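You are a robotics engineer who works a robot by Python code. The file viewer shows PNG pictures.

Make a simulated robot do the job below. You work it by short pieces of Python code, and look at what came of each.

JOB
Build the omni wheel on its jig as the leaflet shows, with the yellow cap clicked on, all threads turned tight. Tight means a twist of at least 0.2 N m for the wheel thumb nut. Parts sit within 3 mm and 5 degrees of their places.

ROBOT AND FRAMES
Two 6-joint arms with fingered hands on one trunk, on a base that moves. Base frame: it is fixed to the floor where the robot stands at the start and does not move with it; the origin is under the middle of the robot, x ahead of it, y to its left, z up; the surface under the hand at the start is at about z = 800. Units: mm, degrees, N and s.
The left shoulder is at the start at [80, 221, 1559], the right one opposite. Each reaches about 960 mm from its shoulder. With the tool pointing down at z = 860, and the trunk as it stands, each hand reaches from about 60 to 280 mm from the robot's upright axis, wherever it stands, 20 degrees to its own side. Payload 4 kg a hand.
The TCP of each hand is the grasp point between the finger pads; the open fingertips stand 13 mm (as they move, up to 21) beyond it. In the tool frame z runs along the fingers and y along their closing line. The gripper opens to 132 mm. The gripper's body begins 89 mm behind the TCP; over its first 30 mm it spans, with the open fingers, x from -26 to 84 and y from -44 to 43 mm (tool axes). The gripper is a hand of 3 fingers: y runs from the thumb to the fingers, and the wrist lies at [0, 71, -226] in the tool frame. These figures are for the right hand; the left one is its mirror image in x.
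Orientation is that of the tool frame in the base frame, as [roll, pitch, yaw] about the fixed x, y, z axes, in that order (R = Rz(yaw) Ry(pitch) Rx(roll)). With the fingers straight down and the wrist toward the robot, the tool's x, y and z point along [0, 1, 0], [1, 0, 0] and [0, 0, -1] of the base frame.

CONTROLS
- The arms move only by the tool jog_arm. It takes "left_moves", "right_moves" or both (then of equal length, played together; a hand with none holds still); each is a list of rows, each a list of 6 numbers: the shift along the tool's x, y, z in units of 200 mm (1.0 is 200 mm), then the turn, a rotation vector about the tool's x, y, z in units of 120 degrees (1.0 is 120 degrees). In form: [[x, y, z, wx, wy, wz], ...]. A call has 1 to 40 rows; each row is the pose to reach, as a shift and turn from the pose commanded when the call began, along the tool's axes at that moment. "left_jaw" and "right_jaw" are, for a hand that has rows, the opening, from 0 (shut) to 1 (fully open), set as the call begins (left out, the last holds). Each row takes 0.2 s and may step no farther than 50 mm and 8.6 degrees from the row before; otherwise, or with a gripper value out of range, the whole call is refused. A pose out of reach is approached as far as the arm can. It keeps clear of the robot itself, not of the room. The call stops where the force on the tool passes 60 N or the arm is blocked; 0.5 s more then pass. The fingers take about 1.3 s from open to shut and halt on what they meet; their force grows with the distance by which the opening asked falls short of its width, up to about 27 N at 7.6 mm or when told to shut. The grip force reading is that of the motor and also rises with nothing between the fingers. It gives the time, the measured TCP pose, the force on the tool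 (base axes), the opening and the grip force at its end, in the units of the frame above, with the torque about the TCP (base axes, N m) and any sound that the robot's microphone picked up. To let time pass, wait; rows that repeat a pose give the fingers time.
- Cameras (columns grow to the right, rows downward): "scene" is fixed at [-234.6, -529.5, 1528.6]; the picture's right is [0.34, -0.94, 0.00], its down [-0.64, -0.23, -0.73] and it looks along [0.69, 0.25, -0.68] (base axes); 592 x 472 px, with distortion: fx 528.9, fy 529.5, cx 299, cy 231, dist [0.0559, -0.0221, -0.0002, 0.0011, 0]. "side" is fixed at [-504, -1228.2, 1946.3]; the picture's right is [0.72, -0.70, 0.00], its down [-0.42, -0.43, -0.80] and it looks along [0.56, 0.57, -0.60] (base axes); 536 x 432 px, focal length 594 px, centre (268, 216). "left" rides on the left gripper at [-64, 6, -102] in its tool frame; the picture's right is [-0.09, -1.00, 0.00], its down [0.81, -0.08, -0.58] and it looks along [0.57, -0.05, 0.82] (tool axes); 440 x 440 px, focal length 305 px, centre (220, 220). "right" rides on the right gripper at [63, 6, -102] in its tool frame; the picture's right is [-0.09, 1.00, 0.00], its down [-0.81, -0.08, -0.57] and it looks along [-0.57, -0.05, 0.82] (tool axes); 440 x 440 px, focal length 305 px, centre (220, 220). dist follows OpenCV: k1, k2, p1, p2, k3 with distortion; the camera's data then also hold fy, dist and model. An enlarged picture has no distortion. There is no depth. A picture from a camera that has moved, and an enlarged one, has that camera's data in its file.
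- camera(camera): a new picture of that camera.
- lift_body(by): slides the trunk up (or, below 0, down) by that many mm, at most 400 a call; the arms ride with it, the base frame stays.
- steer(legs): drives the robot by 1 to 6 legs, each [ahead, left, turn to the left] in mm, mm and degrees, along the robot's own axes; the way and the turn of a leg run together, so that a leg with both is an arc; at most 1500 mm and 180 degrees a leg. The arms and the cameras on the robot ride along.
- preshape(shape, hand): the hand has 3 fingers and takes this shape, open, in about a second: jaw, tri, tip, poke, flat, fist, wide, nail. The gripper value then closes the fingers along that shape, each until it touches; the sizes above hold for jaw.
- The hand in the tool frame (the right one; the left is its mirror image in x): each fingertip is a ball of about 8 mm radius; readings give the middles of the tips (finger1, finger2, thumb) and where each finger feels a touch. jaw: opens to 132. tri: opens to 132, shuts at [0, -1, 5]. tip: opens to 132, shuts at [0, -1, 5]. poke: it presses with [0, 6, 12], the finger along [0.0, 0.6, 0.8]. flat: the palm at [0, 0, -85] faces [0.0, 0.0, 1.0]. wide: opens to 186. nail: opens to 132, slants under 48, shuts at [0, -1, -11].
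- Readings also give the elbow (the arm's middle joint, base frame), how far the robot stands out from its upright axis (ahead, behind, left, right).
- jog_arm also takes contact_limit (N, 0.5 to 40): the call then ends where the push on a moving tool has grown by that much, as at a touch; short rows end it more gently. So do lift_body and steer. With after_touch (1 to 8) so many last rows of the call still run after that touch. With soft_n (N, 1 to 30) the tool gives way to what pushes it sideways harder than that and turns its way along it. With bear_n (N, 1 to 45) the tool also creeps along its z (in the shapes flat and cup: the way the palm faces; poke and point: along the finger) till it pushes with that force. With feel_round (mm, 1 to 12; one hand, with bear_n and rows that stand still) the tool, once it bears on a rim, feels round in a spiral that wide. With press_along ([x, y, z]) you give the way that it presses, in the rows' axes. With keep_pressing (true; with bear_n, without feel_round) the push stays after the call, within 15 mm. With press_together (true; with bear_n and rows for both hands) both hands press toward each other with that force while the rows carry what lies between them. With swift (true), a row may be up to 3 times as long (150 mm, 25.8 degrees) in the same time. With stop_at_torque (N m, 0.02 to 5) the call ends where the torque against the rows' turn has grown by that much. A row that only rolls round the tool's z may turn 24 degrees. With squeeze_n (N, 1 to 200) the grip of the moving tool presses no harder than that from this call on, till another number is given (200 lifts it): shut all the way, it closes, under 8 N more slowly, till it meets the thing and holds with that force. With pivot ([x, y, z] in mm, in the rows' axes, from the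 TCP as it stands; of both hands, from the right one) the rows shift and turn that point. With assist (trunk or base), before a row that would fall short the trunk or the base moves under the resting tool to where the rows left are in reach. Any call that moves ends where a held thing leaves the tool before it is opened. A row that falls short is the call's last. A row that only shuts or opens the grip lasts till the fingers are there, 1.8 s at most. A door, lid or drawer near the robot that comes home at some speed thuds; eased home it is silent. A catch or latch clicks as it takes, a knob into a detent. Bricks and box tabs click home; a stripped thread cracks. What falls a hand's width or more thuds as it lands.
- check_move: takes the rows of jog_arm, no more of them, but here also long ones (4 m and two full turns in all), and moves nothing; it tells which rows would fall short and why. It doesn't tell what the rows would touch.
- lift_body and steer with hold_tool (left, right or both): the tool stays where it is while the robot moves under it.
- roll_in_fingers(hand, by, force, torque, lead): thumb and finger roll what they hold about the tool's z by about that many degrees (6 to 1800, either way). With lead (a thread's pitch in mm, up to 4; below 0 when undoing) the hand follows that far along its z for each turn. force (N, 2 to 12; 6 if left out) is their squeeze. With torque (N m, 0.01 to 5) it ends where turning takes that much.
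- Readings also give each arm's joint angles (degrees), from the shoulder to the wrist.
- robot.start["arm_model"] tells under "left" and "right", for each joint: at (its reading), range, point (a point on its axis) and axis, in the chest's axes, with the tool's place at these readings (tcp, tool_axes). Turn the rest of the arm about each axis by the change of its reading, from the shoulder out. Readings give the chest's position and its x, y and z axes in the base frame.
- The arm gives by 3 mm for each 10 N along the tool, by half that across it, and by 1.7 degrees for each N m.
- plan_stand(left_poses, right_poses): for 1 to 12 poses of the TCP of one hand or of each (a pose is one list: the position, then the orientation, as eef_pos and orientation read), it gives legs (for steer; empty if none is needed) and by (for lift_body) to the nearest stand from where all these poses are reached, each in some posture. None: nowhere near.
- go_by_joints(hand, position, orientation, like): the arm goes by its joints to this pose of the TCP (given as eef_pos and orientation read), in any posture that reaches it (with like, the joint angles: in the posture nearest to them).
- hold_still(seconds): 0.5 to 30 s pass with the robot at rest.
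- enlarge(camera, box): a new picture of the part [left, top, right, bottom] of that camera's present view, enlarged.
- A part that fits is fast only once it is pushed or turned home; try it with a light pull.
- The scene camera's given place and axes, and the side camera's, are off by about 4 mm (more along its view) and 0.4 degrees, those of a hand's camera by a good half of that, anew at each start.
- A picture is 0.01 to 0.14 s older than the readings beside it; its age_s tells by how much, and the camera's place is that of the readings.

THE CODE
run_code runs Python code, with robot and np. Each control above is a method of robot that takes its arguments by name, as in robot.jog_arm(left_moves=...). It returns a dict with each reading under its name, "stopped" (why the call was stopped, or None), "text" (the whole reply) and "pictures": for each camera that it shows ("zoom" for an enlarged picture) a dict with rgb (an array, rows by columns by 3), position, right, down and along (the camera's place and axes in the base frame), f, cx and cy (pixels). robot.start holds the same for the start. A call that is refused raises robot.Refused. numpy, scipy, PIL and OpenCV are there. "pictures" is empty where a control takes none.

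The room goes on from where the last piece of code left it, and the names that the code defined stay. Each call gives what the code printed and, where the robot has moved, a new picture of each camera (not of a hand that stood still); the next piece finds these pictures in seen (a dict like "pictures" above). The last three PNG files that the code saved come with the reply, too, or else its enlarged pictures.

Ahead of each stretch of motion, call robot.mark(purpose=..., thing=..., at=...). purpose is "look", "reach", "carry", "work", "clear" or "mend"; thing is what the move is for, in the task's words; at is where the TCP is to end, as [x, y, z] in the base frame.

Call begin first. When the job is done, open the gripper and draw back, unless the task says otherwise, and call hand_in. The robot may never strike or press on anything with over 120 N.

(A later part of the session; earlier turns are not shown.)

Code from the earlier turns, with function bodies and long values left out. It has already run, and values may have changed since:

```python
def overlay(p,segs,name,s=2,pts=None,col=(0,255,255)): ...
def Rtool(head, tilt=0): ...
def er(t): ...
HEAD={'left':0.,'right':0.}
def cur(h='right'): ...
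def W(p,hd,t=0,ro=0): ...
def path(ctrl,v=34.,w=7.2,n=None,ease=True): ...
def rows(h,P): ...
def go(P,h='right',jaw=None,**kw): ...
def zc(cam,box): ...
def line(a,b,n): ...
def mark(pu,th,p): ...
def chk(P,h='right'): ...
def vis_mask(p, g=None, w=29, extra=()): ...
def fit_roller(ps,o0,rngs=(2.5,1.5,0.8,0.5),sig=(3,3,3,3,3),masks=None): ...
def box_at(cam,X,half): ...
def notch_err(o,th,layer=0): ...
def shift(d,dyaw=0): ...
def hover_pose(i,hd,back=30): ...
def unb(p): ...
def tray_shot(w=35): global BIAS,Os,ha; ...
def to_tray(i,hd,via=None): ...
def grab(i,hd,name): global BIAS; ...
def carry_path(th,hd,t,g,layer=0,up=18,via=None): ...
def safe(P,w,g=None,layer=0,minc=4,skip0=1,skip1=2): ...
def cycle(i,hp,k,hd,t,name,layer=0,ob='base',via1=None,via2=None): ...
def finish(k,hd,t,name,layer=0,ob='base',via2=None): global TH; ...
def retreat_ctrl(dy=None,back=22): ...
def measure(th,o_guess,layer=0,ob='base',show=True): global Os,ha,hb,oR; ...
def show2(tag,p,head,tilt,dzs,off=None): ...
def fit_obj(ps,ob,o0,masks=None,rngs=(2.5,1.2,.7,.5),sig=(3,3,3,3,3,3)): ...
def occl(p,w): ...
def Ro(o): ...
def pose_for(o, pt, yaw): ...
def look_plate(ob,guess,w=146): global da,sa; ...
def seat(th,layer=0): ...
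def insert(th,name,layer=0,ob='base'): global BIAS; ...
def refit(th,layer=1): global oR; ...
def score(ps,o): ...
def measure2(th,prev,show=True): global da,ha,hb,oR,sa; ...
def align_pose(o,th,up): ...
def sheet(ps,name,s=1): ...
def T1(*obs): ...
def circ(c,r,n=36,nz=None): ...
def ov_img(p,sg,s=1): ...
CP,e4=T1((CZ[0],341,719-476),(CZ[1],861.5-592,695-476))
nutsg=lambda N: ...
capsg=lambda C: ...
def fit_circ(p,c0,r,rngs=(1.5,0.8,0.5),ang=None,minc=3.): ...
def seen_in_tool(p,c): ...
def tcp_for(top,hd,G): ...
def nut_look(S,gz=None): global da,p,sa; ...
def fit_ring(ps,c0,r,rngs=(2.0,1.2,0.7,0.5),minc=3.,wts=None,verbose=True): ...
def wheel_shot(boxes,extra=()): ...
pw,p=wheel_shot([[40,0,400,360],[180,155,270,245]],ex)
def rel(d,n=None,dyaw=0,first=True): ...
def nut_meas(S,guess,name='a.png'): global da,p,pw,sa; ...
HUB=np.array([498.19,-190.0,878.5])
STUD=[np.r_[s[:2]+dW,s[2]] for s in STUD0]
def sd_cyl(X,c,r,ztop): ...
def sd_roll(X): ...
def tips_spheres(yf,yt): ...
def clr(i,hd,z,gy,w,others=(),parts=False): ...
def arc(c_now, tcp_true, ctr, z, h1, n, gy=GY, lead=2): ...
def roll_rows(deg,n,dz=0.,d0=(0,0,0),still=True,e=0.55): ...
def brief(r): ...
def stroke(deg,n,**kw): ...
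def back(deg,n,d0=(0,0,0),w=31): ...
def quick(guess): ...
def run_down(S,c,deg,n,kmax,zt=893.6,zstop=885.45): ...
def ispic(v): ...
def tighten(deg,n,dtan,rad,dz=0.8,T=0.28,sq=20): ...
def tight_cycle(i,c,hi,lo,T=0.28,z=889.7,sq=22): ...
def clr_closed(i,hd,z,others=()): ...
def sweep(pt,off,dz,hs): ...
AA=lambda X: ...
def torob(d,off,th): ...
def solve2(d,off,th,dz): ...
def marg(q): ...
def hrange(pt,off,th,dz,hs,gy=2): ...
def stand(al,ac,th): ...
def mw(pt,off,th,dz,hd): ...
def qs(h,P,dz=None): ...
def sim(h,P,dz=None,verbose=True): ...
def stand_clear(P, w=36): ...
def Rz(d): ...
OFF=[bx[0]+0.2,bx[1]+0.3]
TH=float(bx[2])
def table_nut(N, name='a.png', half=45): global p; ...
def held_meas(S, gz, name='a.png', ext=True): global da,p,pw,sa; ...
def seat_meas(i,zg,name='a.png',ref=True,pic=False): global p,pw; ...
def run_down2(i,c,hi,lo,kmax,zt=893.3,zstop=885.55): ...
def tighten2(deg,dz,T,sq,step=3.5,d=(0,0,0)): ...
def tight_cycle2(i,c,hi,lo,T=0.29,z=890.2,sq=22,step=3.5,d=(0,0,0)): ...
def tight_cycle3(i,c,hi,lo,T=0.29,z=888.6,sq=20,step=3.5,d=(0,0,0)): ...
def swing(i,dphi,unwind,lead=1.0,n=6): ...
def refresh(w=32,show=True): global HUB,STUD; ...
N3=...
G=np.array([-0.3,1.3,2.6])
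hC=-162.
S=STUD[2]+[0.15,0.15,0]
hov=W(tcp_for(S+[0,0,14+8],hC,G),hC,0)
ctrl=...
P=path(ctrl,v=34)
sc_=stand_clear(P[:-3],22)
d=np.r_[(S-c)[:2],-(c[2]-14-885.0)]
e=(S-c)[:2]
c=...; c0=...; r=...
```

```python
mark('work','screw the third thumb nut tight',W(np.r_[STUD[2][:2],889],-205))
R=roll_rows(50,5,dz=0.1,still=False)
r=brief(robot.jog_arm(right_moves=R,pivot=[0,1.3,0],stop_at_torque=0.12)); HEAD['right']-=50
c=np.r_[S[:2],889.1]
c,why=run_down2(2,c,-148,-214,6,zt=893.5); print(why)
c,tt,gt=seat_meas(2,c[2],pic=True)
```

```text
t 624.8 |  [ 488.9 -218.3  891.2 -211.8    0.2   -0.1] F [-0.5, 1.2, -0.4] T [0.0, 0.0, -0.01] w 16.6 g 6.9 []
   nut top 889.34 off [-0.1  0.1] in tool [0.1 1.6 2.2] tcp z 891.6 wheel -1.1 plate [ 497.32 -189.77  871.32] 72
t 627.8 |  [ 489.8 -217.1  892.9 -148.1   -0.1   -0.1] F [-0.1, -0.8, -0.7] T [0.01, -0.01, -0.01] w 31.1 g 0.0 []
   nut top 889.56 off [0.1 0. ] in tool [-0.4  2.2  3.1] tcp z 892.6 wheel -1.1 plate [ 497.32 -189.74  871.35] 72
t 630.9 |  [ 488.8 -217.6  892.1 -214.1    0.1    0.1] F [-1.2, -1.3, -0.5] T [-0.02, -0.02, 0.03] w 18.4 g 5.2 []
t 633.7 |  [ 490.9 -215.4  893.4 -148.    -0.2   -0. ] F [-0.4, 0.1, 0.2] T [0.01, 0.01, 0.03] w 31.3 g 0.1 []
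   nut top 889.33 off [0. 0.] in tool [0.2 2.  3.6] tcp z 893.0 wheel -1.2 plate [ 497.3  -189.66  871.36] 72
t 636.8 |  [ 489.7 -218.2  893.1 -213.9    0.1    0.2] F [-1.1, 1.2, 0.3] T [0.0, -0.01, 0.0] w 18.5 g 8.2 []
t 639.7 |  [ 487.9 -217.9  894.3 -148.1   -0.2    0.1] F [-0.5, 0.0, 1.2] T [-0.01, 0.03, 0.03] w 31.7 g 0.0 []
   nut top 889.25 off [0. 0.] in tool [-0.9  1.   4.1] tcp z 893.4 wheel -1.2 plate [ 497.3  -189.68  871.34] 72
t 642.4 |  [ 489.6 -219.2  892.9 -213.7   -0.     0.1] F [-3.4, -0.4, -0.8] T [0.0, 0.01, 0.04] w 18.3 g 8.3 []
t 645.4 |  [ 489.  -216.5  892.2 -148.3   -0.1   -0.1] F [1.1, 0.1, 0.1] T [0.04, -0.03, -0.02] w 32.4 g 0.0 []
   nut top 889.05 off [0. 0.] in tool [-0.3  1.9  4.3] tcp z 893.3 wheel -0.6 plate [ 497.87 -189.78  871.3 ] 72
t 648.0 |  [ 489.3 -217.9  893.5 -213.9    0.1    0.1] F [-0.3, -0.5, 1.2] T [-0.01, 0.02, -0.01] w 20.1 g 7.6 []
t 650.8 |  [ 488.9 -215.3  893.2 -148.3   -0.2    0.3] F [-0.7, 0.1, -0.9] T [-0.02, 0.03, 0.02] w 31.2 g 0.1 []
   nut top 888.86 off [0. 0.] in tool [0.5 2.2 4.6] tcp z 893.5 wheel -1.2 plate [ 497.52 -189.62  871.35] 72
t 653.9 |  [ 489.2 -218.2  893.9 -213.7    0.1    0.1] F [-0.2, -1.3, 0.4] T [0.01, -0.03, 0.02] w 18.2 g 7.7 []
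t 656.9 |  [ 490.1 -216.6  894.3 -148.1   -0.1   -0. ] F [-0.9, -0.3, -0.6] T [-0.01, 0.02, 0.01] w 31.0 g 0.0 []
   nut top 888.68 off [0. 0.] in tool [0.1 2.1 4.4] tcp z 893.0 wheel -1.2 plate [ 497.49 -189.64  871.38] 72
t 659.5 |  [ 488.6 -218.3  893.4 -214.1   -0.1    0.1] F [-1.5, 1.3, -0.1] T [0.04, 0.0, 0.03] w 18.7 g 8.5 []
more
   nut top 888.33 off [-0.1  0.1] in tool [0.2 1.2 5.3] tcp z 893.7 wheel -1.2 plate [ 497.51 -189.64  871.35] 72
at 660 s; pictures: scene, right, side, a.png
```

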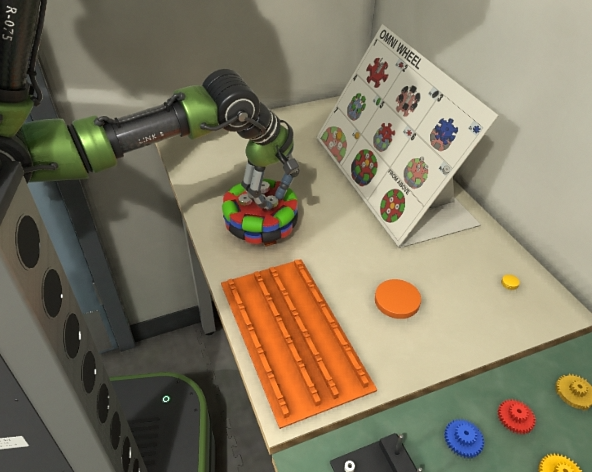

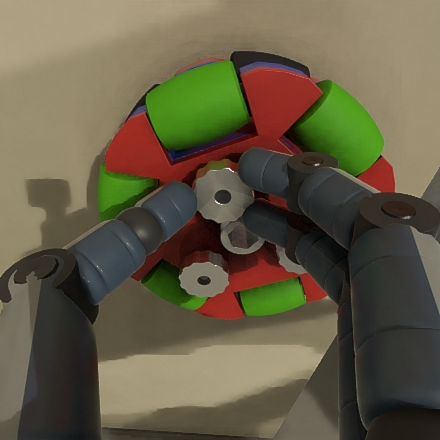

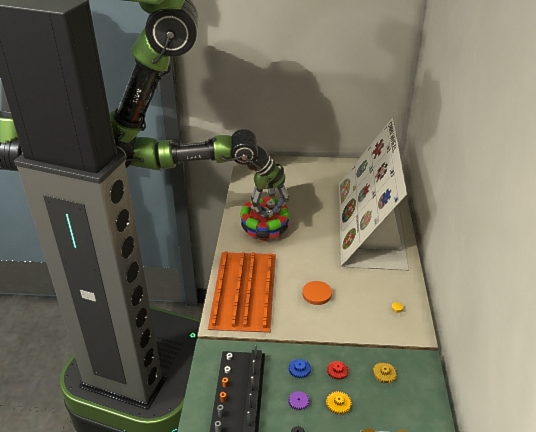

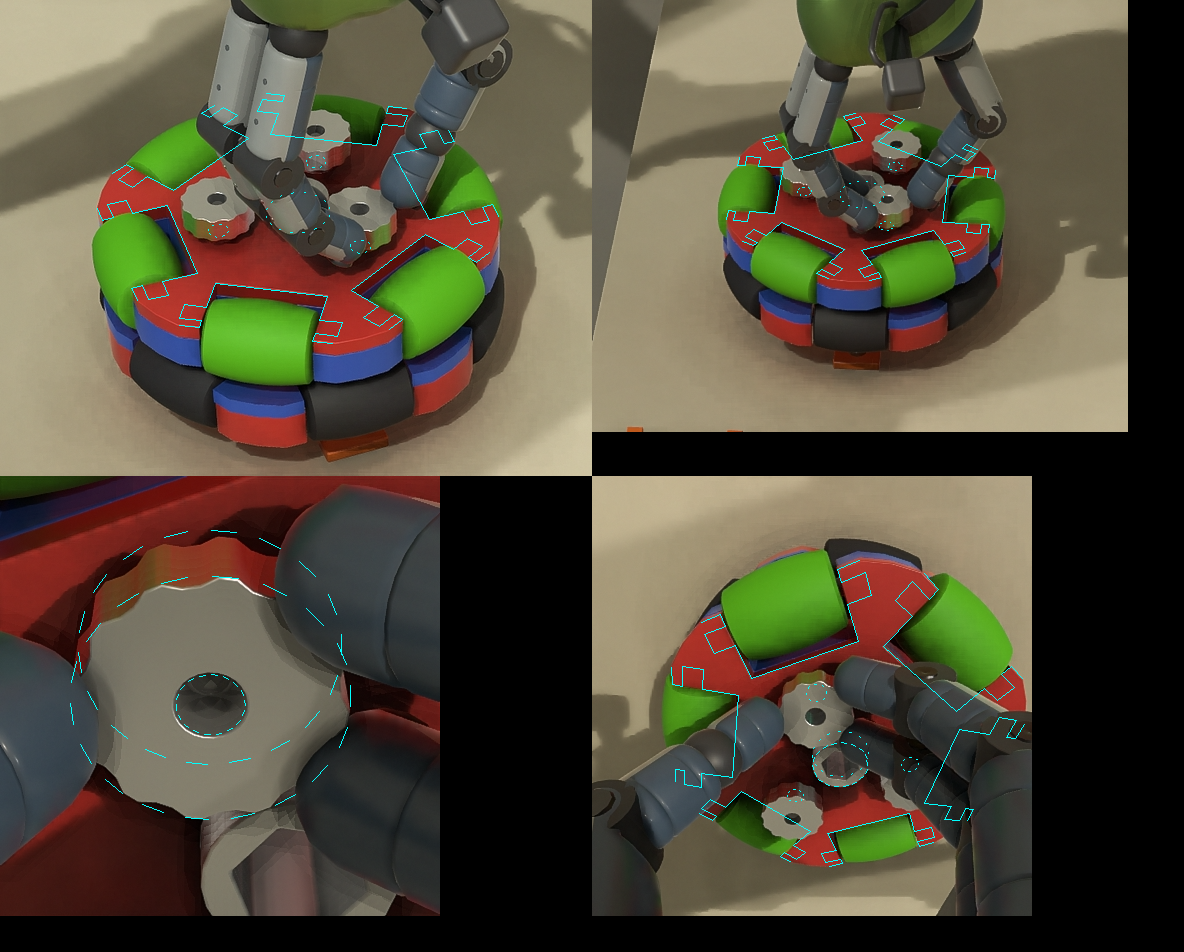

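```python
c,why=run_down2(2,c,-148,-214,10,zt=893.4); print(why)
if why=='more':
    c,why=run_down2(2,c,-151,-214,6,zt=892.5,zstop=885.6); print(why)
c,tt,gt=seat_meas(2,c[2],pic=True)
sa=zc('scene',box_at('scene',c-[0,0,6],17)); da=zc('side',box_at('side',c-[0,0,6],14)); fit_ring([sa,da,p],c,3.4)
```

```text
nut top 888.33 off [-0.1  0.1] in tool [0.2 1.2 5.3] tcp z 893.7 wheel -1.2 plate [ 497.51 -189.65  871.35] 72
t 662.4 |  [ 490.8 -216.4  892.1 -147.9   -0.3    0.1] F [-0.1, 0.5, -1.6] T [0.0, 0.0, -0.03] w 31.0 g 0.1 []
   nut top 888.60 off [0. 0.] in tool [-0.5  1.9  4.2] tcp z 892.8 wheel -1.2 plate [ 497.52 -189.64  871.37] 72
t 665.2 |  [ 489.1 -218.9  892.1 -213.9    0.     0. ] F [-0.7, -1.6, 0.5] T [0.0, 0.01, 0.04] w 18.2 g 8.0 []
t 668.2 |  [ 489.5 -215.5  893.1 -148.1   -0.1   -0. ] F [-0.1, -0.4, 0.3] T [-0.02, 0.0, -0.01] w 30.9 g 0.1 []
   nut top 888.33 off [0. 0.] in tool [-0.4  2.3  5.3] tcp z 893.7 wheel -1.6 plate [ 497.38 -189.56  871.33] 72
t 670.9 |  [ 489.3 -219.5  893.7 -214.     0.1    0.3] F [-2.5, -2.0, 0.5] T [0.02, 0.01, 0.04] w 18.9 g 7.8 []
t 673.9 |  [ 490.1 -216.1  893.5 -148.2   -0.2    0.2] F [0.6, -0.5, 0.3] T [0.02, 0.02, 0.01] w 31.2 g 0.0 []
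   nut top 888.10 off [0. 0.] in tool [0.6 2.3 5.1] tcp z 893.2 wheel -1.4 plate [ 497.68 -189.41  871.35] 72
t 677.0 |  [ 488.9 -218.2  892.4 -213.7    0.3    0.1] F [-1.4, 1.7, 0.0] T [0.04, -0.01, 0.02] w 18.1 g 7.4 []
t 680.0 |  [ 489.  -217.6  893.4 -148.1   -0.1   -0.1] F [0.0, -0.3, -1.0] T [0.01, -0.01, 0.0] w 29.9 g 0.0 []
   nut top 888.03 off [0. 0.] in tool [-0.7  1.1  4.8] tcp z 892.8 wheel -1.4 plate [ 497.65 -189.43  871.38] 72
t 683.1 |  [ 487.1 -218.9  893.4 -214.     0.     0.2] F [-1.8, -0.9, 0.4] T [-0.01, 0.01, -0.01] w 17.8 g 5.4 []
t 686.1 |  [ 489.1 -215.8  894.4 -148.    -0.2   -0. ] F [0.3, 0.7, 0.0] T [0.01, 0.01, -0.02] w 30.5 g 0.1 []
   nut top 887.80 off [0.1 0. ] in tool [0.6 1.8 6. ] tcp z 893.8 wheel -1.6 plate [ 497.58 -189.41  871.35] 72
t 688.8 |  [ 489.4 -219.1  893.3 -213.9    0.3    0. ] F [-0.6, -1.2, 0.9] T [0.01, 0.0, 0.04] w 18.0 g 5.1 []
t 691.8 |  [ 489.3 -215.5  893.5 -147.9   -0.1    0.3] F [0.8, 0.1, -0.6] T [0.0, -0.01, -0.01] w 30.9 g 0.0 []
   nut top 887.65 off [0. 0.] in tool [-0.8  2.8  5.4] tcp z 893.0 wheel -2.0 plate [ 497.38 -189.54  871.35] 72
t 694.9 |  [ 489.1 -220.2  893.5 -214.6    0.1   -0. ] F [-2.0, -2.4, 1.2] T [0.01, 0.0, 0.03] w 18.3 g 7.6 []
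t 697.9 |  [ 489.7 -215.3  892.8 -147.6   -0.1    0.3] F [0.4, -0.3, 0.9] T [-0.03, 0.0, -0.03] w 32.8 g 0.0 []
   nut top 887.48 off [0. 0.] in tool [-0.   2.2  5.5] tcp z 893.0 wheel -1.9 plate [ 497.51 -189.43  871.34] 72
t 701.0 |  [ 488.9 -217.7  894.2 -213.8    0.3    0.1] F [-2.2, -1.4, 0.8] T [0.02, 0.04, 0.0] w 19.3 g 7.5 []
t 703.8 |  [ 490.3 -216.   893.7 -148.2   -0.2   -0. ] F [-0.1, -0.2, 0.4] T [-0.03, 0.02, 0.0] w 31.1 g 0.0 []
   nut top 887.26 off [0. 0.] in tool [-0.3  2.5  5.6] tcp z 892.8 wheel -2.2 plate [ 497.42 -189.58  871.35] 72
t 706.8 |  [ 489.4 -218.4  894.2 -213.8    0.2    0.1] F [-1.8, -0.8, 1.4] T [-0.01, -0.03, 0.02] w 17.8 g 4.5 []
t 709.9 |  [ 489.4 -215.8  893.8 -148.2   -0.1   -0. ] F [0.0, 0.8, 0.8] T [0.05, 0.0, -0.01] w 30.1 g 0.2 []
   nut top 887.06 off [0. 0.] in tool [0.5 1.9 6.9] tcp z 894.0 wheel -2.1 plate [ 497.55 -189.55  871.35] 72
t 712.6 |  [ 489.2 -218.7  896.4 -213.8   -0.1   -0. ] F [0.2, 1.2, 1.7] T [-0.02, -0.01, 0.0] w 15.8 g 5.2 []
t 715.8 |  [ 488.1 -217.6  893.4 -148.2   -0.2   -0.1] F [0.3, 0.5, 1.4] T [-0.01, -0.03, 0.04] w 31.6 g 0.0 []
   nut top 887.06 off [0. 0.] in tool [-0.7  1.5  6.4] tcp z 893.5 wheel -2.3 plate [ 497.39 -189.64  871.37] 72
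t 718.7 |  [ 486.9 -218.5  895.1 -214.1    0.     0.1] F [-1.7, -0.2, 1.3] T [0.04, 0.01, 0.03] w 19.0 g 5.5 []
more
   nut top 886.61 off [-0.1  0.1] in tool [-0.3  1.1  7.9] tcp z 894.5 wheel -2.0 plate [ 497.72 -189.62  871.32] 72
t 721.8 |  [ 489.8 -216.2  892.6 -151.    -0.1   -0.1] F [-0.3, -0.1, 0.2] T [0.02, -0.07, 0.0] w 30.5 g 0.0 []
   nut top 886.68 off [0. 0.] in tool [-0.8  1.6  5.2] tcp z 891.9 wheel -2.1 plate [ 497.71 -189.6   871.35] 72
t 724.6 |  [ 489.2 -219.9  891.8 -213.8    0.1    0.1] F [-2.0, -1.0, 0.5] T [0.01, 0.02, 0.03] w 16.5 g 7.9 []
t 727.6 |  [ 490.4 -217.4  891.5 -151.3   -0.1    0.2] F [0.8, -0.3, 0.0] T [0.01, 0.01, 0.03] w 31.1 g 0.0 []
   nut top 886.55 off [0. 0.] in tool [-1.1  2.5  4.7] tcp z 891.3 wheel -2.1 plate [ 497.75 -189.57  871.32] 72
t 730.3 |  [ 489.1 -218.8  891.4 -214.     0.1    0. ] F [-1.8, -2.4, -1.1] T [-0.01, 0.02, 0.05] w 17.9 g 8.2 []
t 733.4 |  [ 489.9 -216.8  891.6 -150.9    0.1    0.1] F [-0.2, -0.1, 0.1] T [-0.03, 0.02, 0.01] w 30.9 g 0.1 []
   nut top 886.30 off [0.1 0. ] in tool [-0.4  2.8  5.7] tcp z 892.0 wheel -2.2 plate [ 497.68 -189.42  871.31] 72
t 736.2 |  [ 489.2 -217.4  893.7 -214.     0.3    0.1] F [-1.6, -1.3, 0.4] T [-0.03, 0.03, 0.06] w 16.3 g 5.3 []
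t 739.3 |  [ 488.3 -215.6  893.1 -150.8   -0.2    0.1] F [0.2, -0.5, 1.0] T [0.02, -0.01, 0.01] w 31.2 g 0.1 []
   nut top 886.14 off [0. 0.] in tool [0.2 1.1 6.3] tcp z 892.5 wheel -2.3 plate [ 497.68 -189.43  871.32] 72
t 742.0 |  [ 487.6 -218.5  893.4 -214.2   -0.1   -0. ] F [-1.0, -1.7, 2.1] T [-0.04, 0.03, 0.04] w 17.2 g 4.8 []
t 745.0 |  [ 489.4 -215.4  892.4 -150.9   -0.2   -0. ] F [0.8, 0.0, 0.1] T [-0.01, -0.01, 0.0] w 31.3 g 0.0 []
   nut top 885.90 off [0. 0.] in tool [0.2 1.9 6.3] tcp z 892.2 wheel -2.4 plate [ 497.64 -189.41  871.29] 72
t 747.7 |  [ 489.5 -218.   892.5 -214.     0.4    0.3] F [-1.1, -0.6, 2.8] T [-0.02, 0.01, 0.03] w 16.6 g 5.2 []
t 750.7 |  [ 489.4 -215.4  892.8 -151.1   -0.1   -0.1] F [-1.4, 0.5, 0.2] T [0.0, 0.02, -0.02] w 31.5 g 0.0 []
   nut top 885.83 off [0. 0.] in tool [0.1 2.4 6.5] tcp z 892.4 wheel -2.5 plate [ 497.53 -189.47  871.34] 72
t 753.8 |  [ 488.8 -218.3  895.1 -213.9    0.1   -0.1] F [0.1, -1.7, 3.0] T [0.0, 0.02, 0.04] w 14.5 g 4.5 []
GUARD shut
guard
   nut top 885.61 off [-0.1  0.1] in tool [0.5 2.5 8.8] tcp z 894.4 wheel -2.5 plate [ 497.52 -189.5   871.32] 72
ring [ 487.42 -217.55  885.33] 3.4 [('scene', array([0.16, 0.05]), 65), ('side', array([-0.09, -0.07]), 72), ('right', array([-0.  , -0.01]), 72)]
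at 754 s; pictures: scene, right, side, a.png
```

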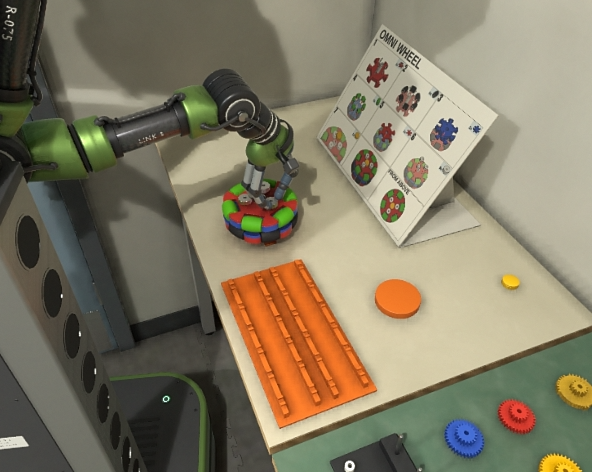

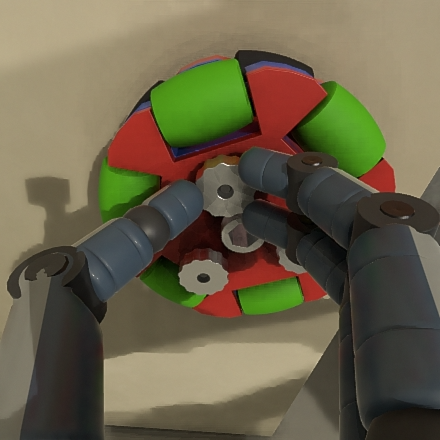

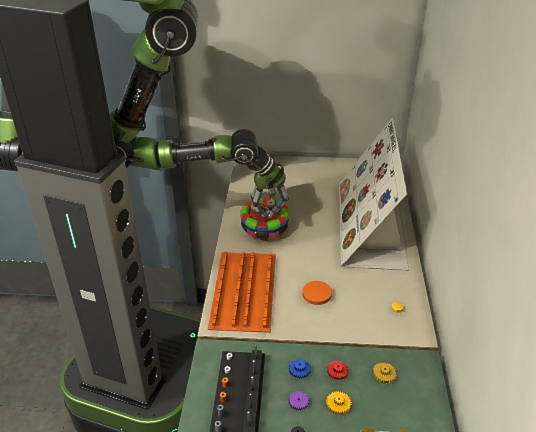

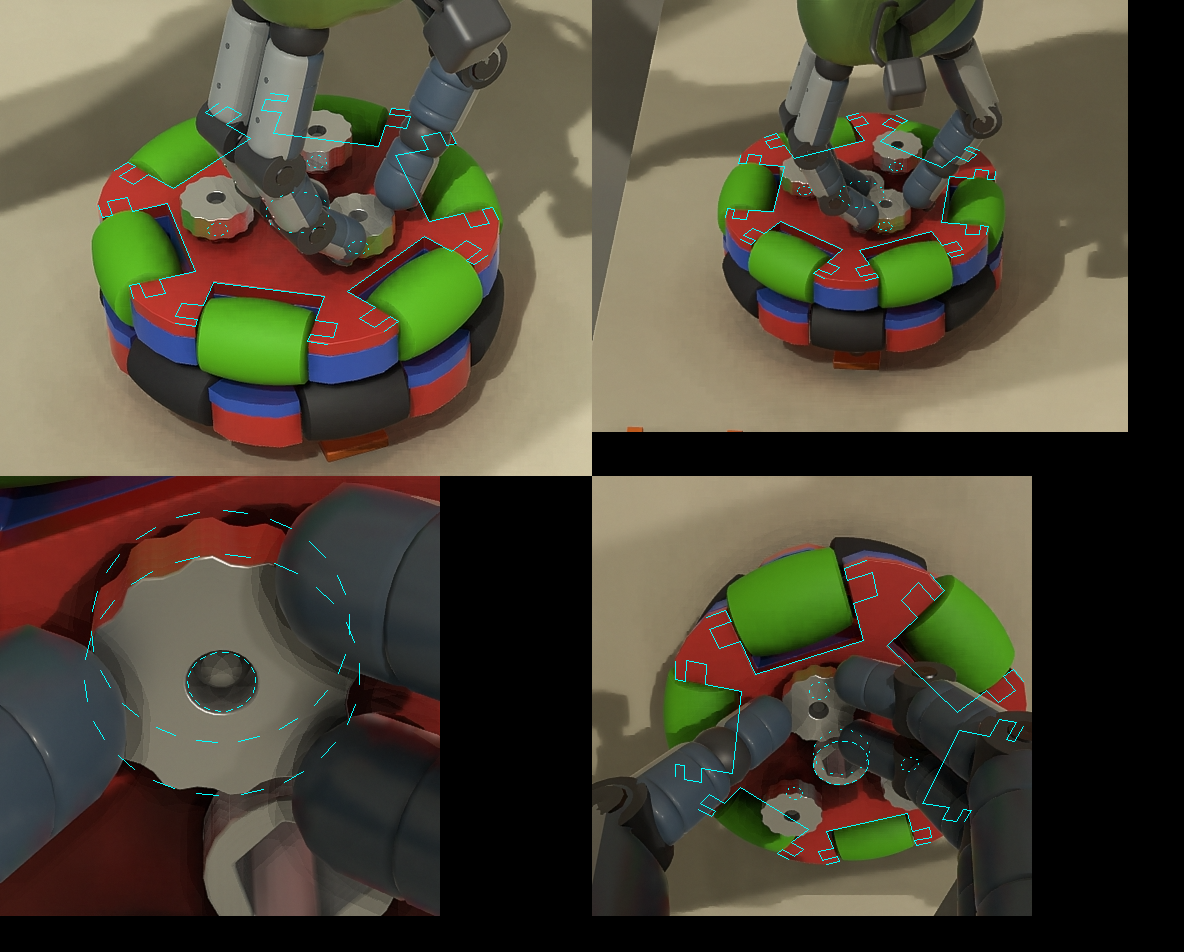

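```python
mark('work','tighten the third thumb nut',W(np.r_[STUD[2][:2],888.7],-210))
Tz=0
for k in range(6):
    c,r=tight_cycle3(2,c,-175,-214,z=888.7,step=5.0 if Tz<0.1 else 3.0,T=0.30)
    if r is None: break
    Tz=r['right_wrist_torque'][2]
    if r['stopped'] or Tz>0.27 or r['right_width']<15.5 or r['right_ft_force'][2]>5: break
c,tt,gt=seat_meas(2,c[2],pic=True)
```

```text
t 755.0 |  [ 487.6 -215.9  892.3 -214.     0.     0. ] F [0.3, 0.1, -1.2] T [-0.01, 0.0, 0.01] w 27.6 g 0.0 []
   nut top 885.68 off [-0.1  0.1] in tool [0.4 1.9 7.3] tcp z 893.0 wheel -2.5 plate [ 497.5  -189.51  871.35] 72
t 756.8 stop None | pose [ 489.1 -216.4  888.9 -174.9   -0.1   -0. ] F [-0.4, 0.8, 0.6] T [0.01, -0.02, 0.0] w 31.3 g 0.2 tips [[11.9, 23.2, 4.9], [-12.2, 23.3, 5.1], [-0.3, -24.9, 4.2]]
   nut top 885.62 off [0. 0.] in tool [0.  1.6 3.9] tcp z 889.5 wheel -2.5 plate [ 497.44 -189.54  871.42] 72
t 759.6 |  [ 488.7 -218.1  888.6 -213.9   -0.2   -0.1] F [-0.9, -3.3, 1.3] T [0.01, 0.01, 0.06] w 16.5 g 20.3 []
   touch [[7.9, 12.8, 5.6], [-7.9, 13.6, 4.4], [0.2, -10.0, 4.2]]
t 760.8 |  [ 488.8 -217.6  888.5 -213.9   -0.2   -0.1] F [-0.3, -0.1, -0.4] T [0.01, -0.02, -0.04] w 25.6 g 0.0 []
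   nut top 885.53 off [-0.1  0.1] in tool [0.8 2.1 2.6] tcp z 888.1 wheel -2.9 plate [ 497.38 -189.7   871.34] 72
t 762.6 stop None | pose [ 487.3 -217.3  891.2 -175.2   -0.2    0.2] F [0.1, 0.6, 0.4] T [0.04, -0.01, 0.01] w 29.1 g 0.0 tips [[12.2, 24.4, 4.4], [-12.4, 23.9, 6.2], [0.2, -24.5, 4.0]]
   nut top 885.56 off [0. 0.] in tool [-0.6  1.2  5.3] tcp z 890.8 wheel -3.0 plate [ 497.32 -189.72  871.43] 72
t 764.9 |  [ 487.7 -220.2  888.3 -213.8    0.     0.2] F [0.1, -1.4, 0.1] T [0.01, 0.06, 0.02] w 17.3 g 13.8 []
   touch [[8.1, 11.4, 4.9], [-8.9, 12.3, 6.3], [-0.6, -9.9, 3.6]]
t 766.3 |  [ 487.7 -219.8  888.7 -213.8    0.1    0.3] F [0.2, -0.6, -0.1] T [-0.03, 0.01, 0.04] w 26.4 g 0.1 []
   nut top 885.70 off [-0.2  0.1] in tool [0.1 2.4 2.1] tcp z 887.8 wheel -3.0 plate [ 497.4  -189.85  871.35] 72
t 768.1 stop None | pose [ 486.8 -216.4  889.6 -175.3    0.2    0.2] F [0.1, -1.2, 0.6] T [0.0, 0.04, -0.03] w 30.7 g 0.1 tips [[12.0, 22.8, 5.1], [-12.0, 23.2, 5.8], [0.2, -25.2, 4.1]]
   nut top 885.75 off [-0.  0.] in tool [-0.   1.1  3.6] tcp z 889.4 wheel -3.0 plate [ 497.4  -189.84  871.36] 72
t 770.9 |  [ 487.9 -219.   887.8 -213.4   -0.1   -0.4] F [2.0, 1.8, -0.3] T [0.05, -0.05, 0.03] w 18.1 g 19.7 []
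   touch [[8.7, 12.3, 4.0], [-8.0, 12.5, 5.3], [-0.3, -10.4, 4.3]]
t 772.4 |  [ 487.7 -218.8  888.3 -213.5   -0.1   -0.3] F [-1.0, 0.1, 1.0] T [-0.02, -0.01, 0.0] w 27.5 g 0.0 []
   nut top 885.55 off [-0.2  0.2] in tool [-0.6  1.3  3.7] tcp z 889.2 wheel -3.1 plate [ 497.45 -189.83  871.31] 72
t 774.1 stop None | pose [ 489.1 -218.2  888.5 -175.5    0.1    0.1] F [-0.4, 0.4, -0.2] T [-0.02, 0.0, 0.0] w 31.8 g 0.0 tips [[12.2, 23.3, 4.4], [-12.4, 22.7, 4.6], [0.1, -23.5, 4.1]]
   nut top 885.65 off [-0. -0.] in tool [-0.8  3.2  3.7] tcp z 889.3 wheel -3.1 plate [ 497.48 -189.8   871.29] 72
t 777.0 |  [ 487.9 -219.3  888.3 -213.8    0.2    0.2] F [-2.4, -4.9, 0.4] T [0.03, 0.02, 0.13] w 19.6 g 20.4 []
   touch [[7.1, 12.2, 3.4], [-8.7, 13.5, 4.9], [-1.0, -9.8, 4.6]]
t 779.0 |  [ 488.2 -217.9  889.1 -213.8    0.3    0.2] F [-0.1, -0.9, 0.1] T [0.0, 0.02, -0.01] w 25.0 g 0.0 []
   nut top 885.44 off [-0.2  0.2] in tool [0.4 2.9 3.7] tcp z 889.1 wheel -3.4 plate [ 497.53 -189.71  871.18] 72
t 780.8 stop None | pose [ 488.9 -217.4  889.1 -175.    -0.    -0.2] F [-0.2, -0.4, -0.3] T [-0.01, 0.04, 0.0] w 32.0 g 0.1 tips [[11.5, 23.5, 4.6], [-12.5, 23.2, 4.8], [0.5, -24.7, 4.0]]
   nut top 885.67 off [-0. -0.] in tool [-0.7  1.7  3.3] tcp z 889.0 wheel -3.4 plate [ 497.53 -189.7   871.33] 72
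t 787.0 |  [ 486.3 -217.7  889.8 -213.6   -0.1    0.1] F [-2.5, -2.1, 0.8] T [0.0, 0.02, 0.25] w 19.0 g 19.9 []
   touch [[7.0, 12.9, 2.6], [-8.5, 12.7, 4.5], [-0.9, -11.5, 3.5]]
t 788.1 |  [ 487.8 -218.2  889.3 -214.    -0.1    0.1] F [-0.2, -0.9, -0.2] T [-0.01, -0.01, -0.02] w 25.7 g 0.0 []
   nut top 885.38 off [-0.2  0.2] in tool [0.2 2.5 3.8] tcp z 889.2 wheel -5.7 plate [ 497.61 -189.8   871.14] 72
t 789.9 stop None | pose [ 487.8 -217.   889.3 -175.1   -0.1   -0.2] F [0.4, 0.5, 0.0] T [0.01, -0.02, -0.04] w 29.9 g 0.0 tips [[12.5, 23.2, 5.8], [-12.2, 24.2, 5.2], [0.3, -23.8, 4.0]]
   nut top 885.71 off [-0. -0.] in tool [-0.5  1.9  3.5] tcp z 889.2 wheel -5.7 plate [ 497.53 -189.83  871.38] 72
t 795.5 | stopped in row 13 (right hand): the torque grew by the amount asked; t [ 485.6 -221.2  889.7 -205.8    0.4    0.1] F [-4.4, -3.3, 1.0] T [-0.03, -0.05, 0.26] w 18.1 g 20.2 []
   touch [[7.1, 10.2, 5.5], [-9.5, 14.1, 4.9], [0.1, -9.9, 3.9]]
   nut top 885.52 off [-0.2  0.1] in tool [-3.3  2.7  3.6] tcp z 889.1 wheel -5.9 plate [ 497.61 -189.8   871.19] 72
at 796 s; pictures: scene, right, side, a.png
```

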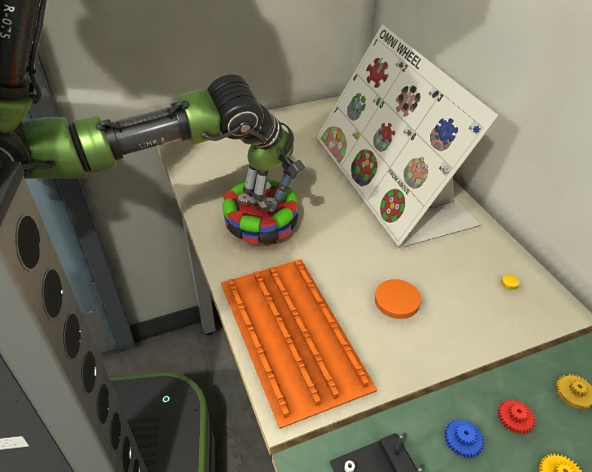

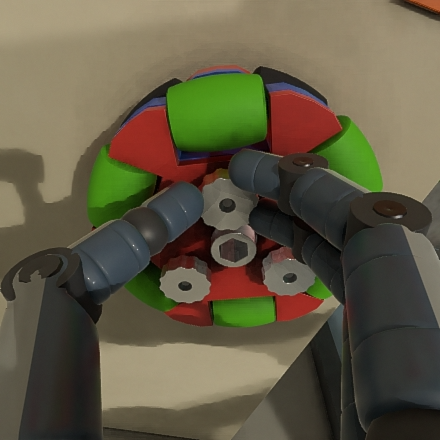

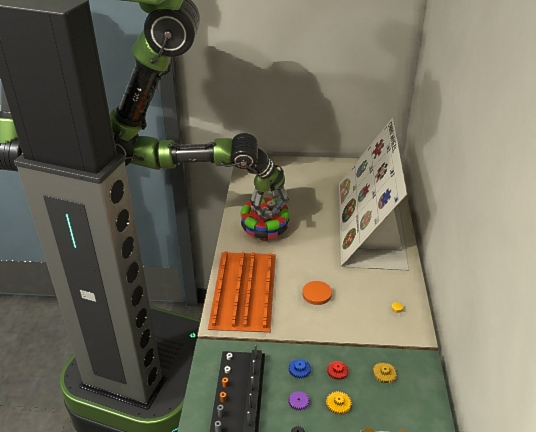

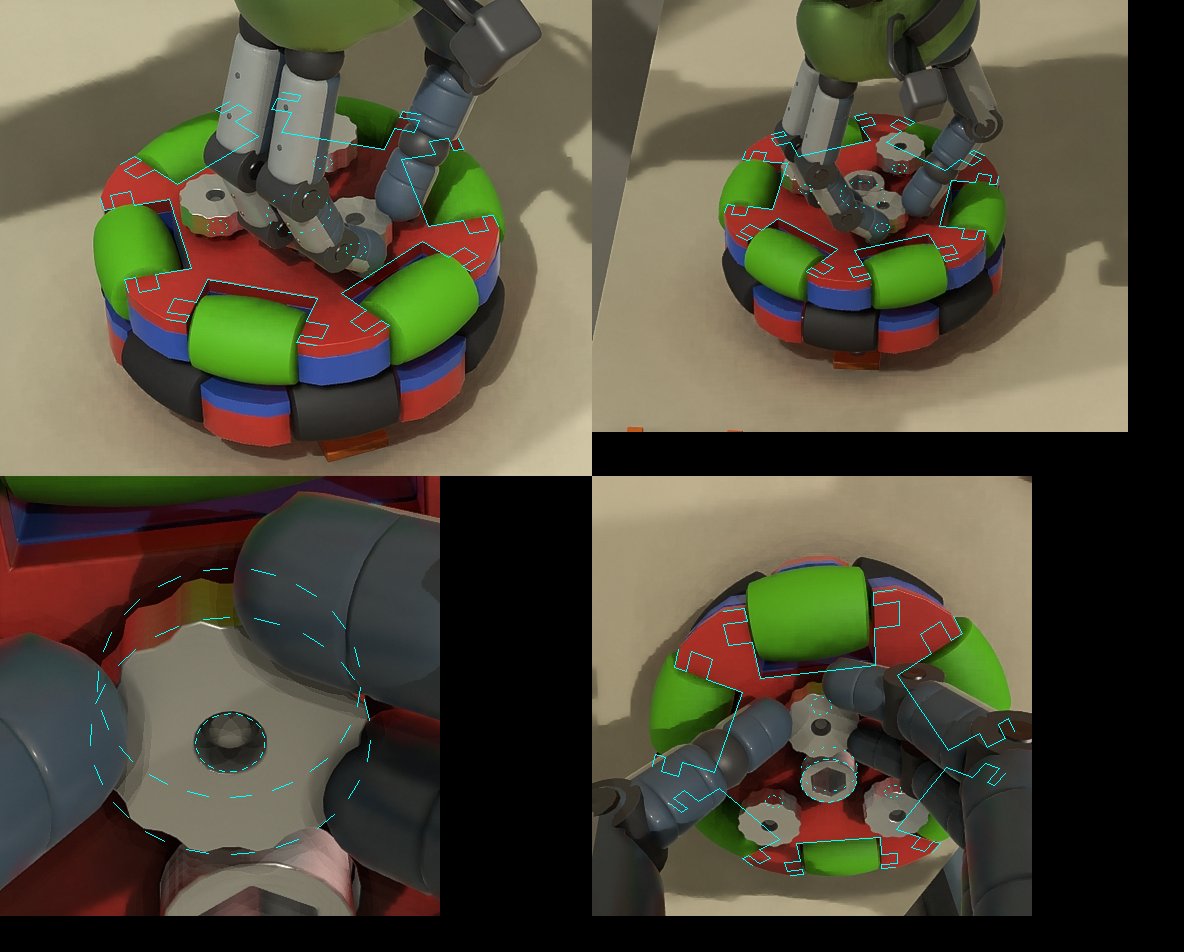

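```python
P=swing(2,7.7,5.5); print(P.round(1))
mark('work','turn the wheel back to the middle of its seat',P[-1])
go(P)
c,tt,gt=seat_meas(2,c[2],pic=True)
```

```text
[[ 486.6 -221.5  889.7 -202.7    0.4    0.1]
 [ 487.5 -221.8  889.7 -199.6    0.4    0.1]
 [ 488.5 -222.   889.7 -196.4    0.4    0.1]
 [ 489.2 -222.2  889.7 -195.2    0.4    0.1]
 [ 489.8 -222.3  889.7 -193.9    0.4    0.1]
 [ 490.5 -222.5  889.7 -192.6    0.4    0.1]]
t 797.1 stop None | pose [ 491.  -220.6  889.5 -193.5    0.6    0. ] F [-4.3, -1.3, 0.5] T [-0.05, -0.08, 0.0] w 18.0 g 19.8 tips [[11.9, 12.5, 5.9], [-12.3, 19.6, 5.1], [-0.5, -14.3, 2.9]]
    ['right_touch: [[7.7, 9.9, 4.9], [-8.7, 14.2, 5.3], [-1.1, -8.6, 5.1]]']
   nut top 885.50 off [-0.2  0.1] in tool [-3.1  2.9  4. ] tcp z 889.5 wheel 0.4 plate [ 498.02 -189.75  871.14] 72
at 797 s; pictures: scene, right, side, a.png
```

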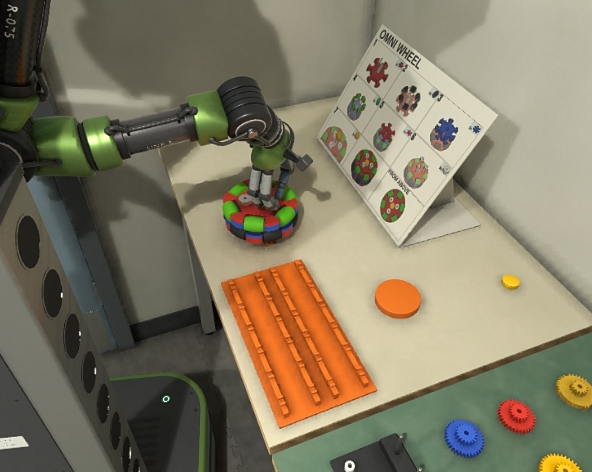

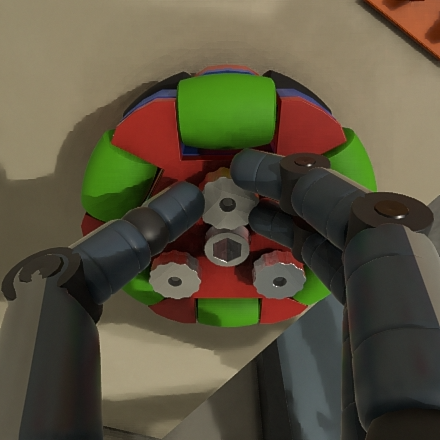

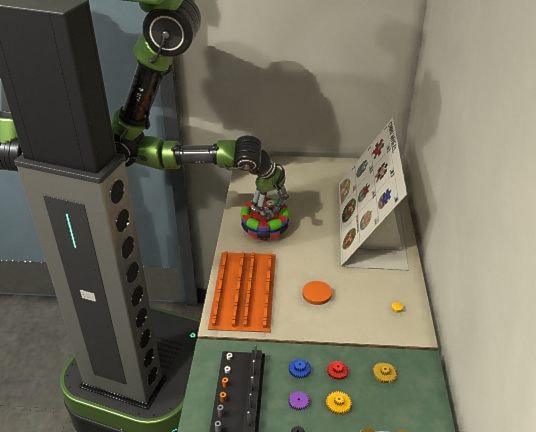

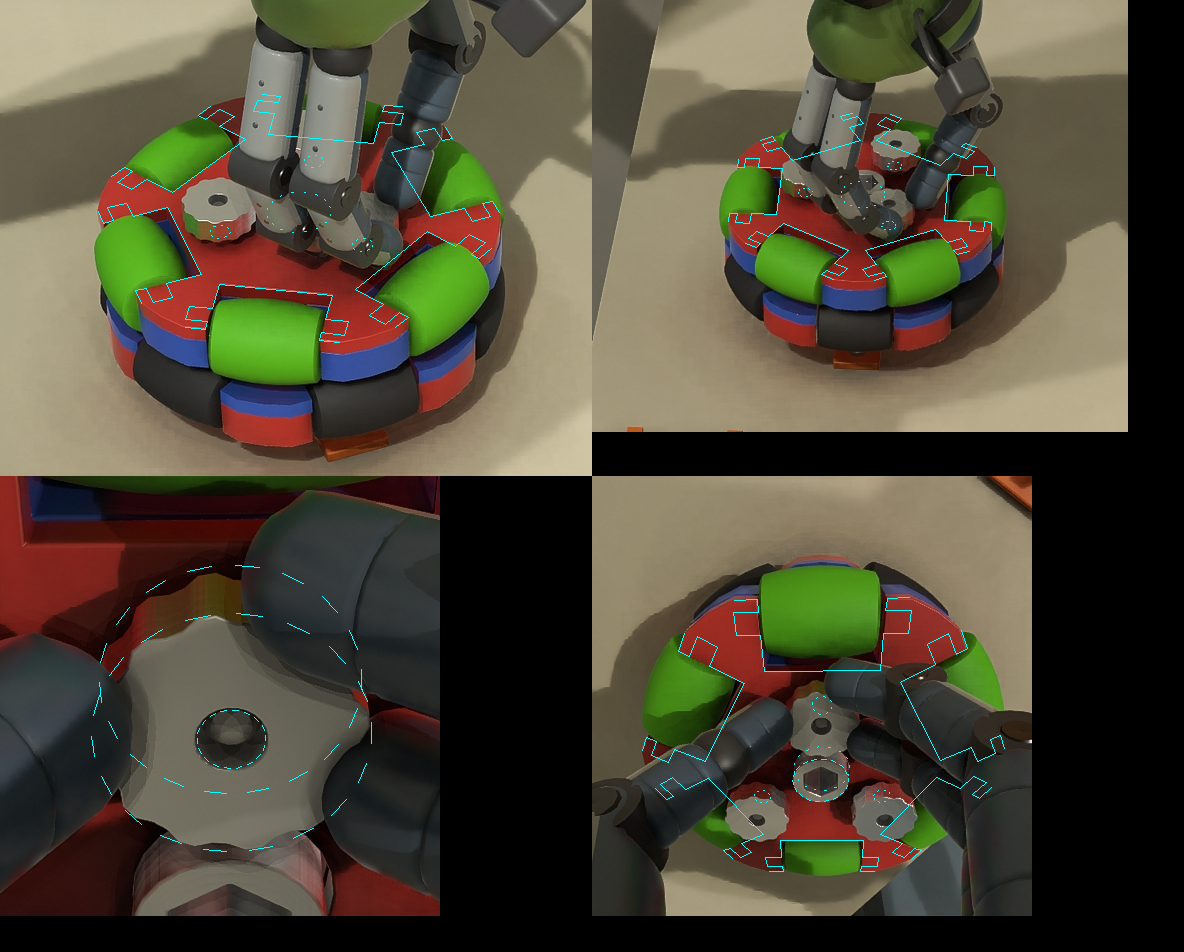

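```python
NUTS_ON=[np.r_[STUD[j][:2],885.15] for j in range(3)]
sa=zc('scene',box_at('scene',CP-[0,0,4],13)); da=zc('side',box_at('side',CP-[0,0,4],11))
overlay(sa,circ(CP-[0,0,3],14.65)+circ(CP-[0,0,9.46],14.65),'a.png',s=2,pts=[CP]); overlay(da,circ(CP-[0,0,3],14.65)+circ(CP-[0,0,9.46],14.65),'b.png',s=2,pts=[CP])
l1=zc('scene',[318,118,372,172]); l2=zc('scene',[345,142,385,190]); sheet([l1,l2],'c.png')
```

```text
at 797 s; pictures: a.png, b.png, c.png
```

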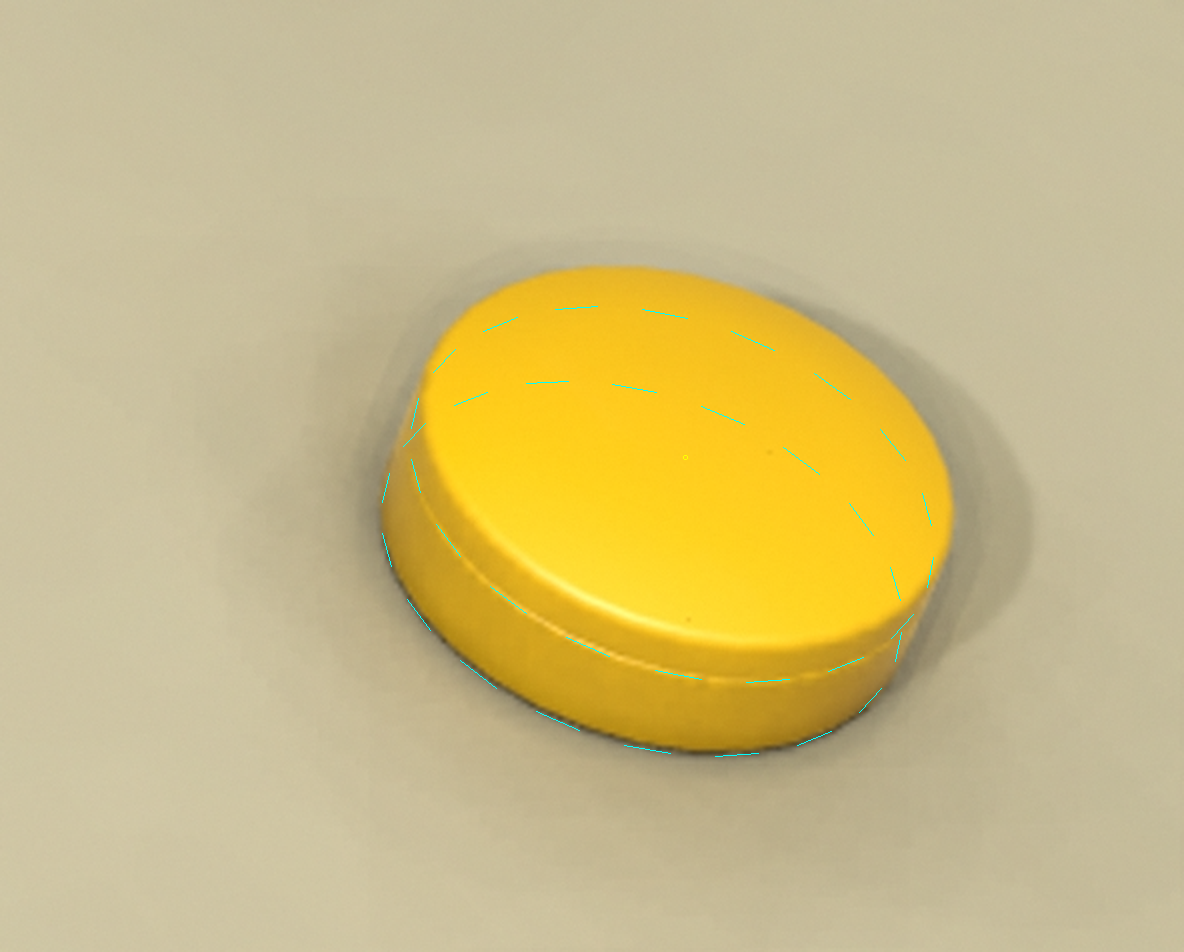

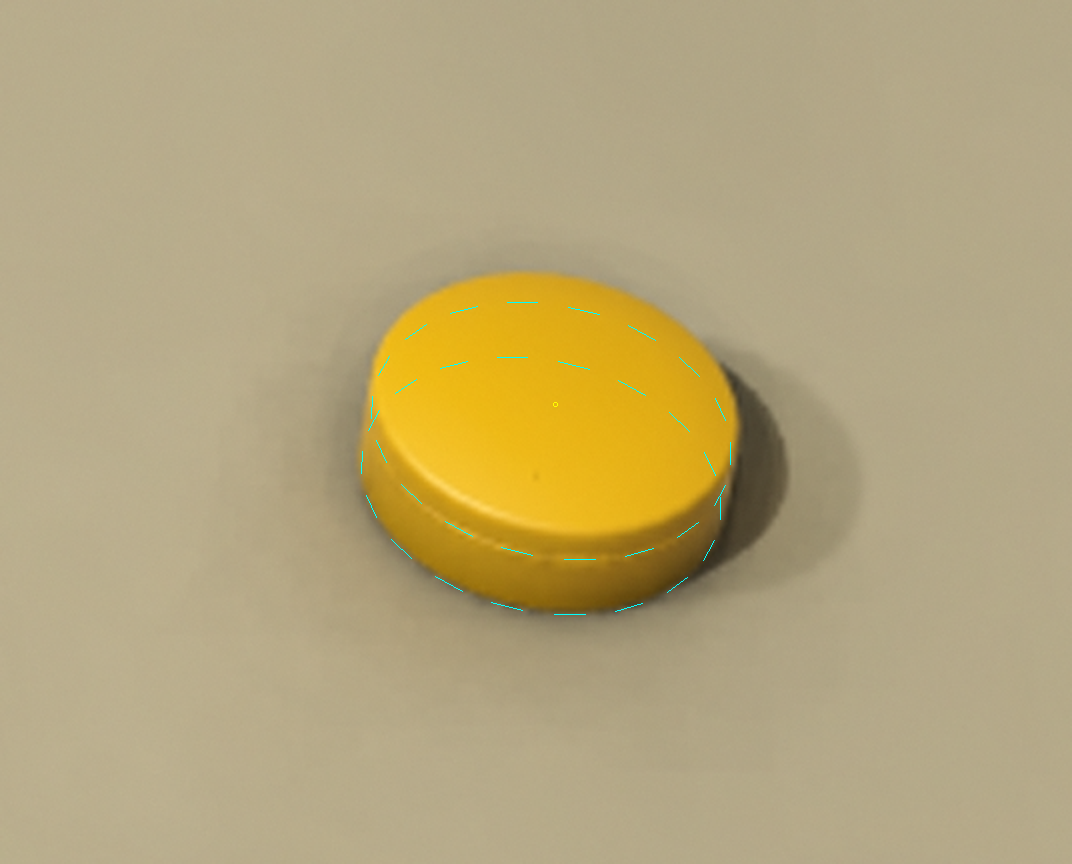

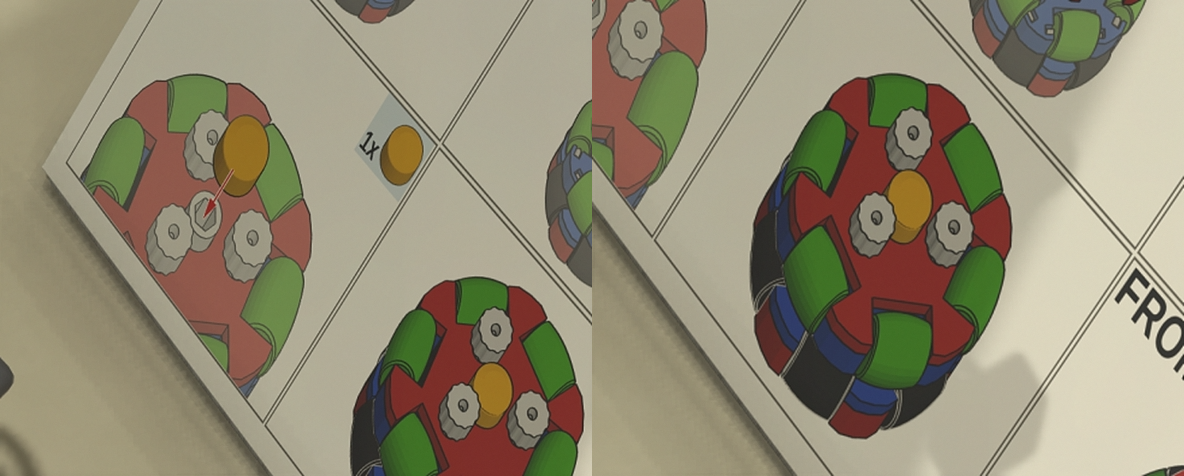

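```python
hK=-230.; tK=-2.
print(Rtool(hK,tK).round(3))
hov=W(np.r_[CP[:2]-2.0*er(hK)[:2],833],hK,tK)
c0=cur()
ctrl=[c0,W([c0[0],c0[1],925],-194),W([482,-280,942],-200),W([455,-400,930],-213),W([468,-550,905],-226,-1),W([hov[0]-8,hov[1]+25,880],hK,tK),W([hov[0],hov[1],860],hK,tK),hov]
P=path(ctrl,v=34); P=np.vstack([W(c0[:3]+[0,0,1.5],c0[3],c0[4],c0[5]),P]); print(len(P)); mm,em=sim('right',P); sc_=stand_clear(P[4:],40); print(sc_,P[:5].round(1)); print(qs('right',P)[::2].round(0))
print(chk(np.vstack([P,hov-[0,0,19,0,0,0]])))
for hd in (-116,-120,-124,-130): print(hd,mw(np.r_[HUB[:2],900],OFF,TH,-100,hd))
```

```text
[[-0.77 -0.64 -0.02]
 [-0.64  0.77  0.03]
 [ 0.    0.04 -1.  ]]
19
right rows 19 min margin 6 err 0.0 maxstep 13 q end [100.  38.  36.  22. -41. 144.]
{'leaflet': np.float64(60.0), 'wheel': np.float64(47.0), 'walls': np.float64(23.0)} [[ 491.  -220.6  891.  -193.5    0.6    0. ]
 [ 490.9 -221.5  899.3 -193.7    0.4    0. ]
 [ 489.2 -231.9  919.2 -195.     0.1    0. ]
 [ 484.3 -260.9  932.7 -198.1    0.     0. ]
 [ 478.2 -292.9  936.1 -201.5   -0.     0. ]]
[[ 77. -33. 128.  26. -63. 137.   0.]
 [ 79. -32. 132.  25. -69. 140.   0.]
 [ 89. -24. 130.  26. -76. 139.   0.]
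 [ 96. -16. 124.  26. -77. 140.   0.]
 [100.  -8. 115.  25. -76. 142.   0.]
 [101.   1. 105.  22. -73. 145.   0.]
 [101.  10.  91.  20. -68. 148.   0.]
 [101.  21.  75.  18. -61. 150.   0.]
 [100.  33.  51.  19. -50. 148.   0.]
 [100.  38.  36.  22. -41. 144.   0.]]
True
-116 (1, array([  76.,  -22.,  123.,   40., -114.,   79.]))
-120 (3, array([  76.,  -22.,  123.,   40., -111.,   81.]))
-124 (6, array([  77.,  -23.,  124.,   41., -109.,   84.]))
-130 (10, array([  77.,  -24.,  125.,   41., -105.,   88.]))
at 797 s; pictures: scene, side
```

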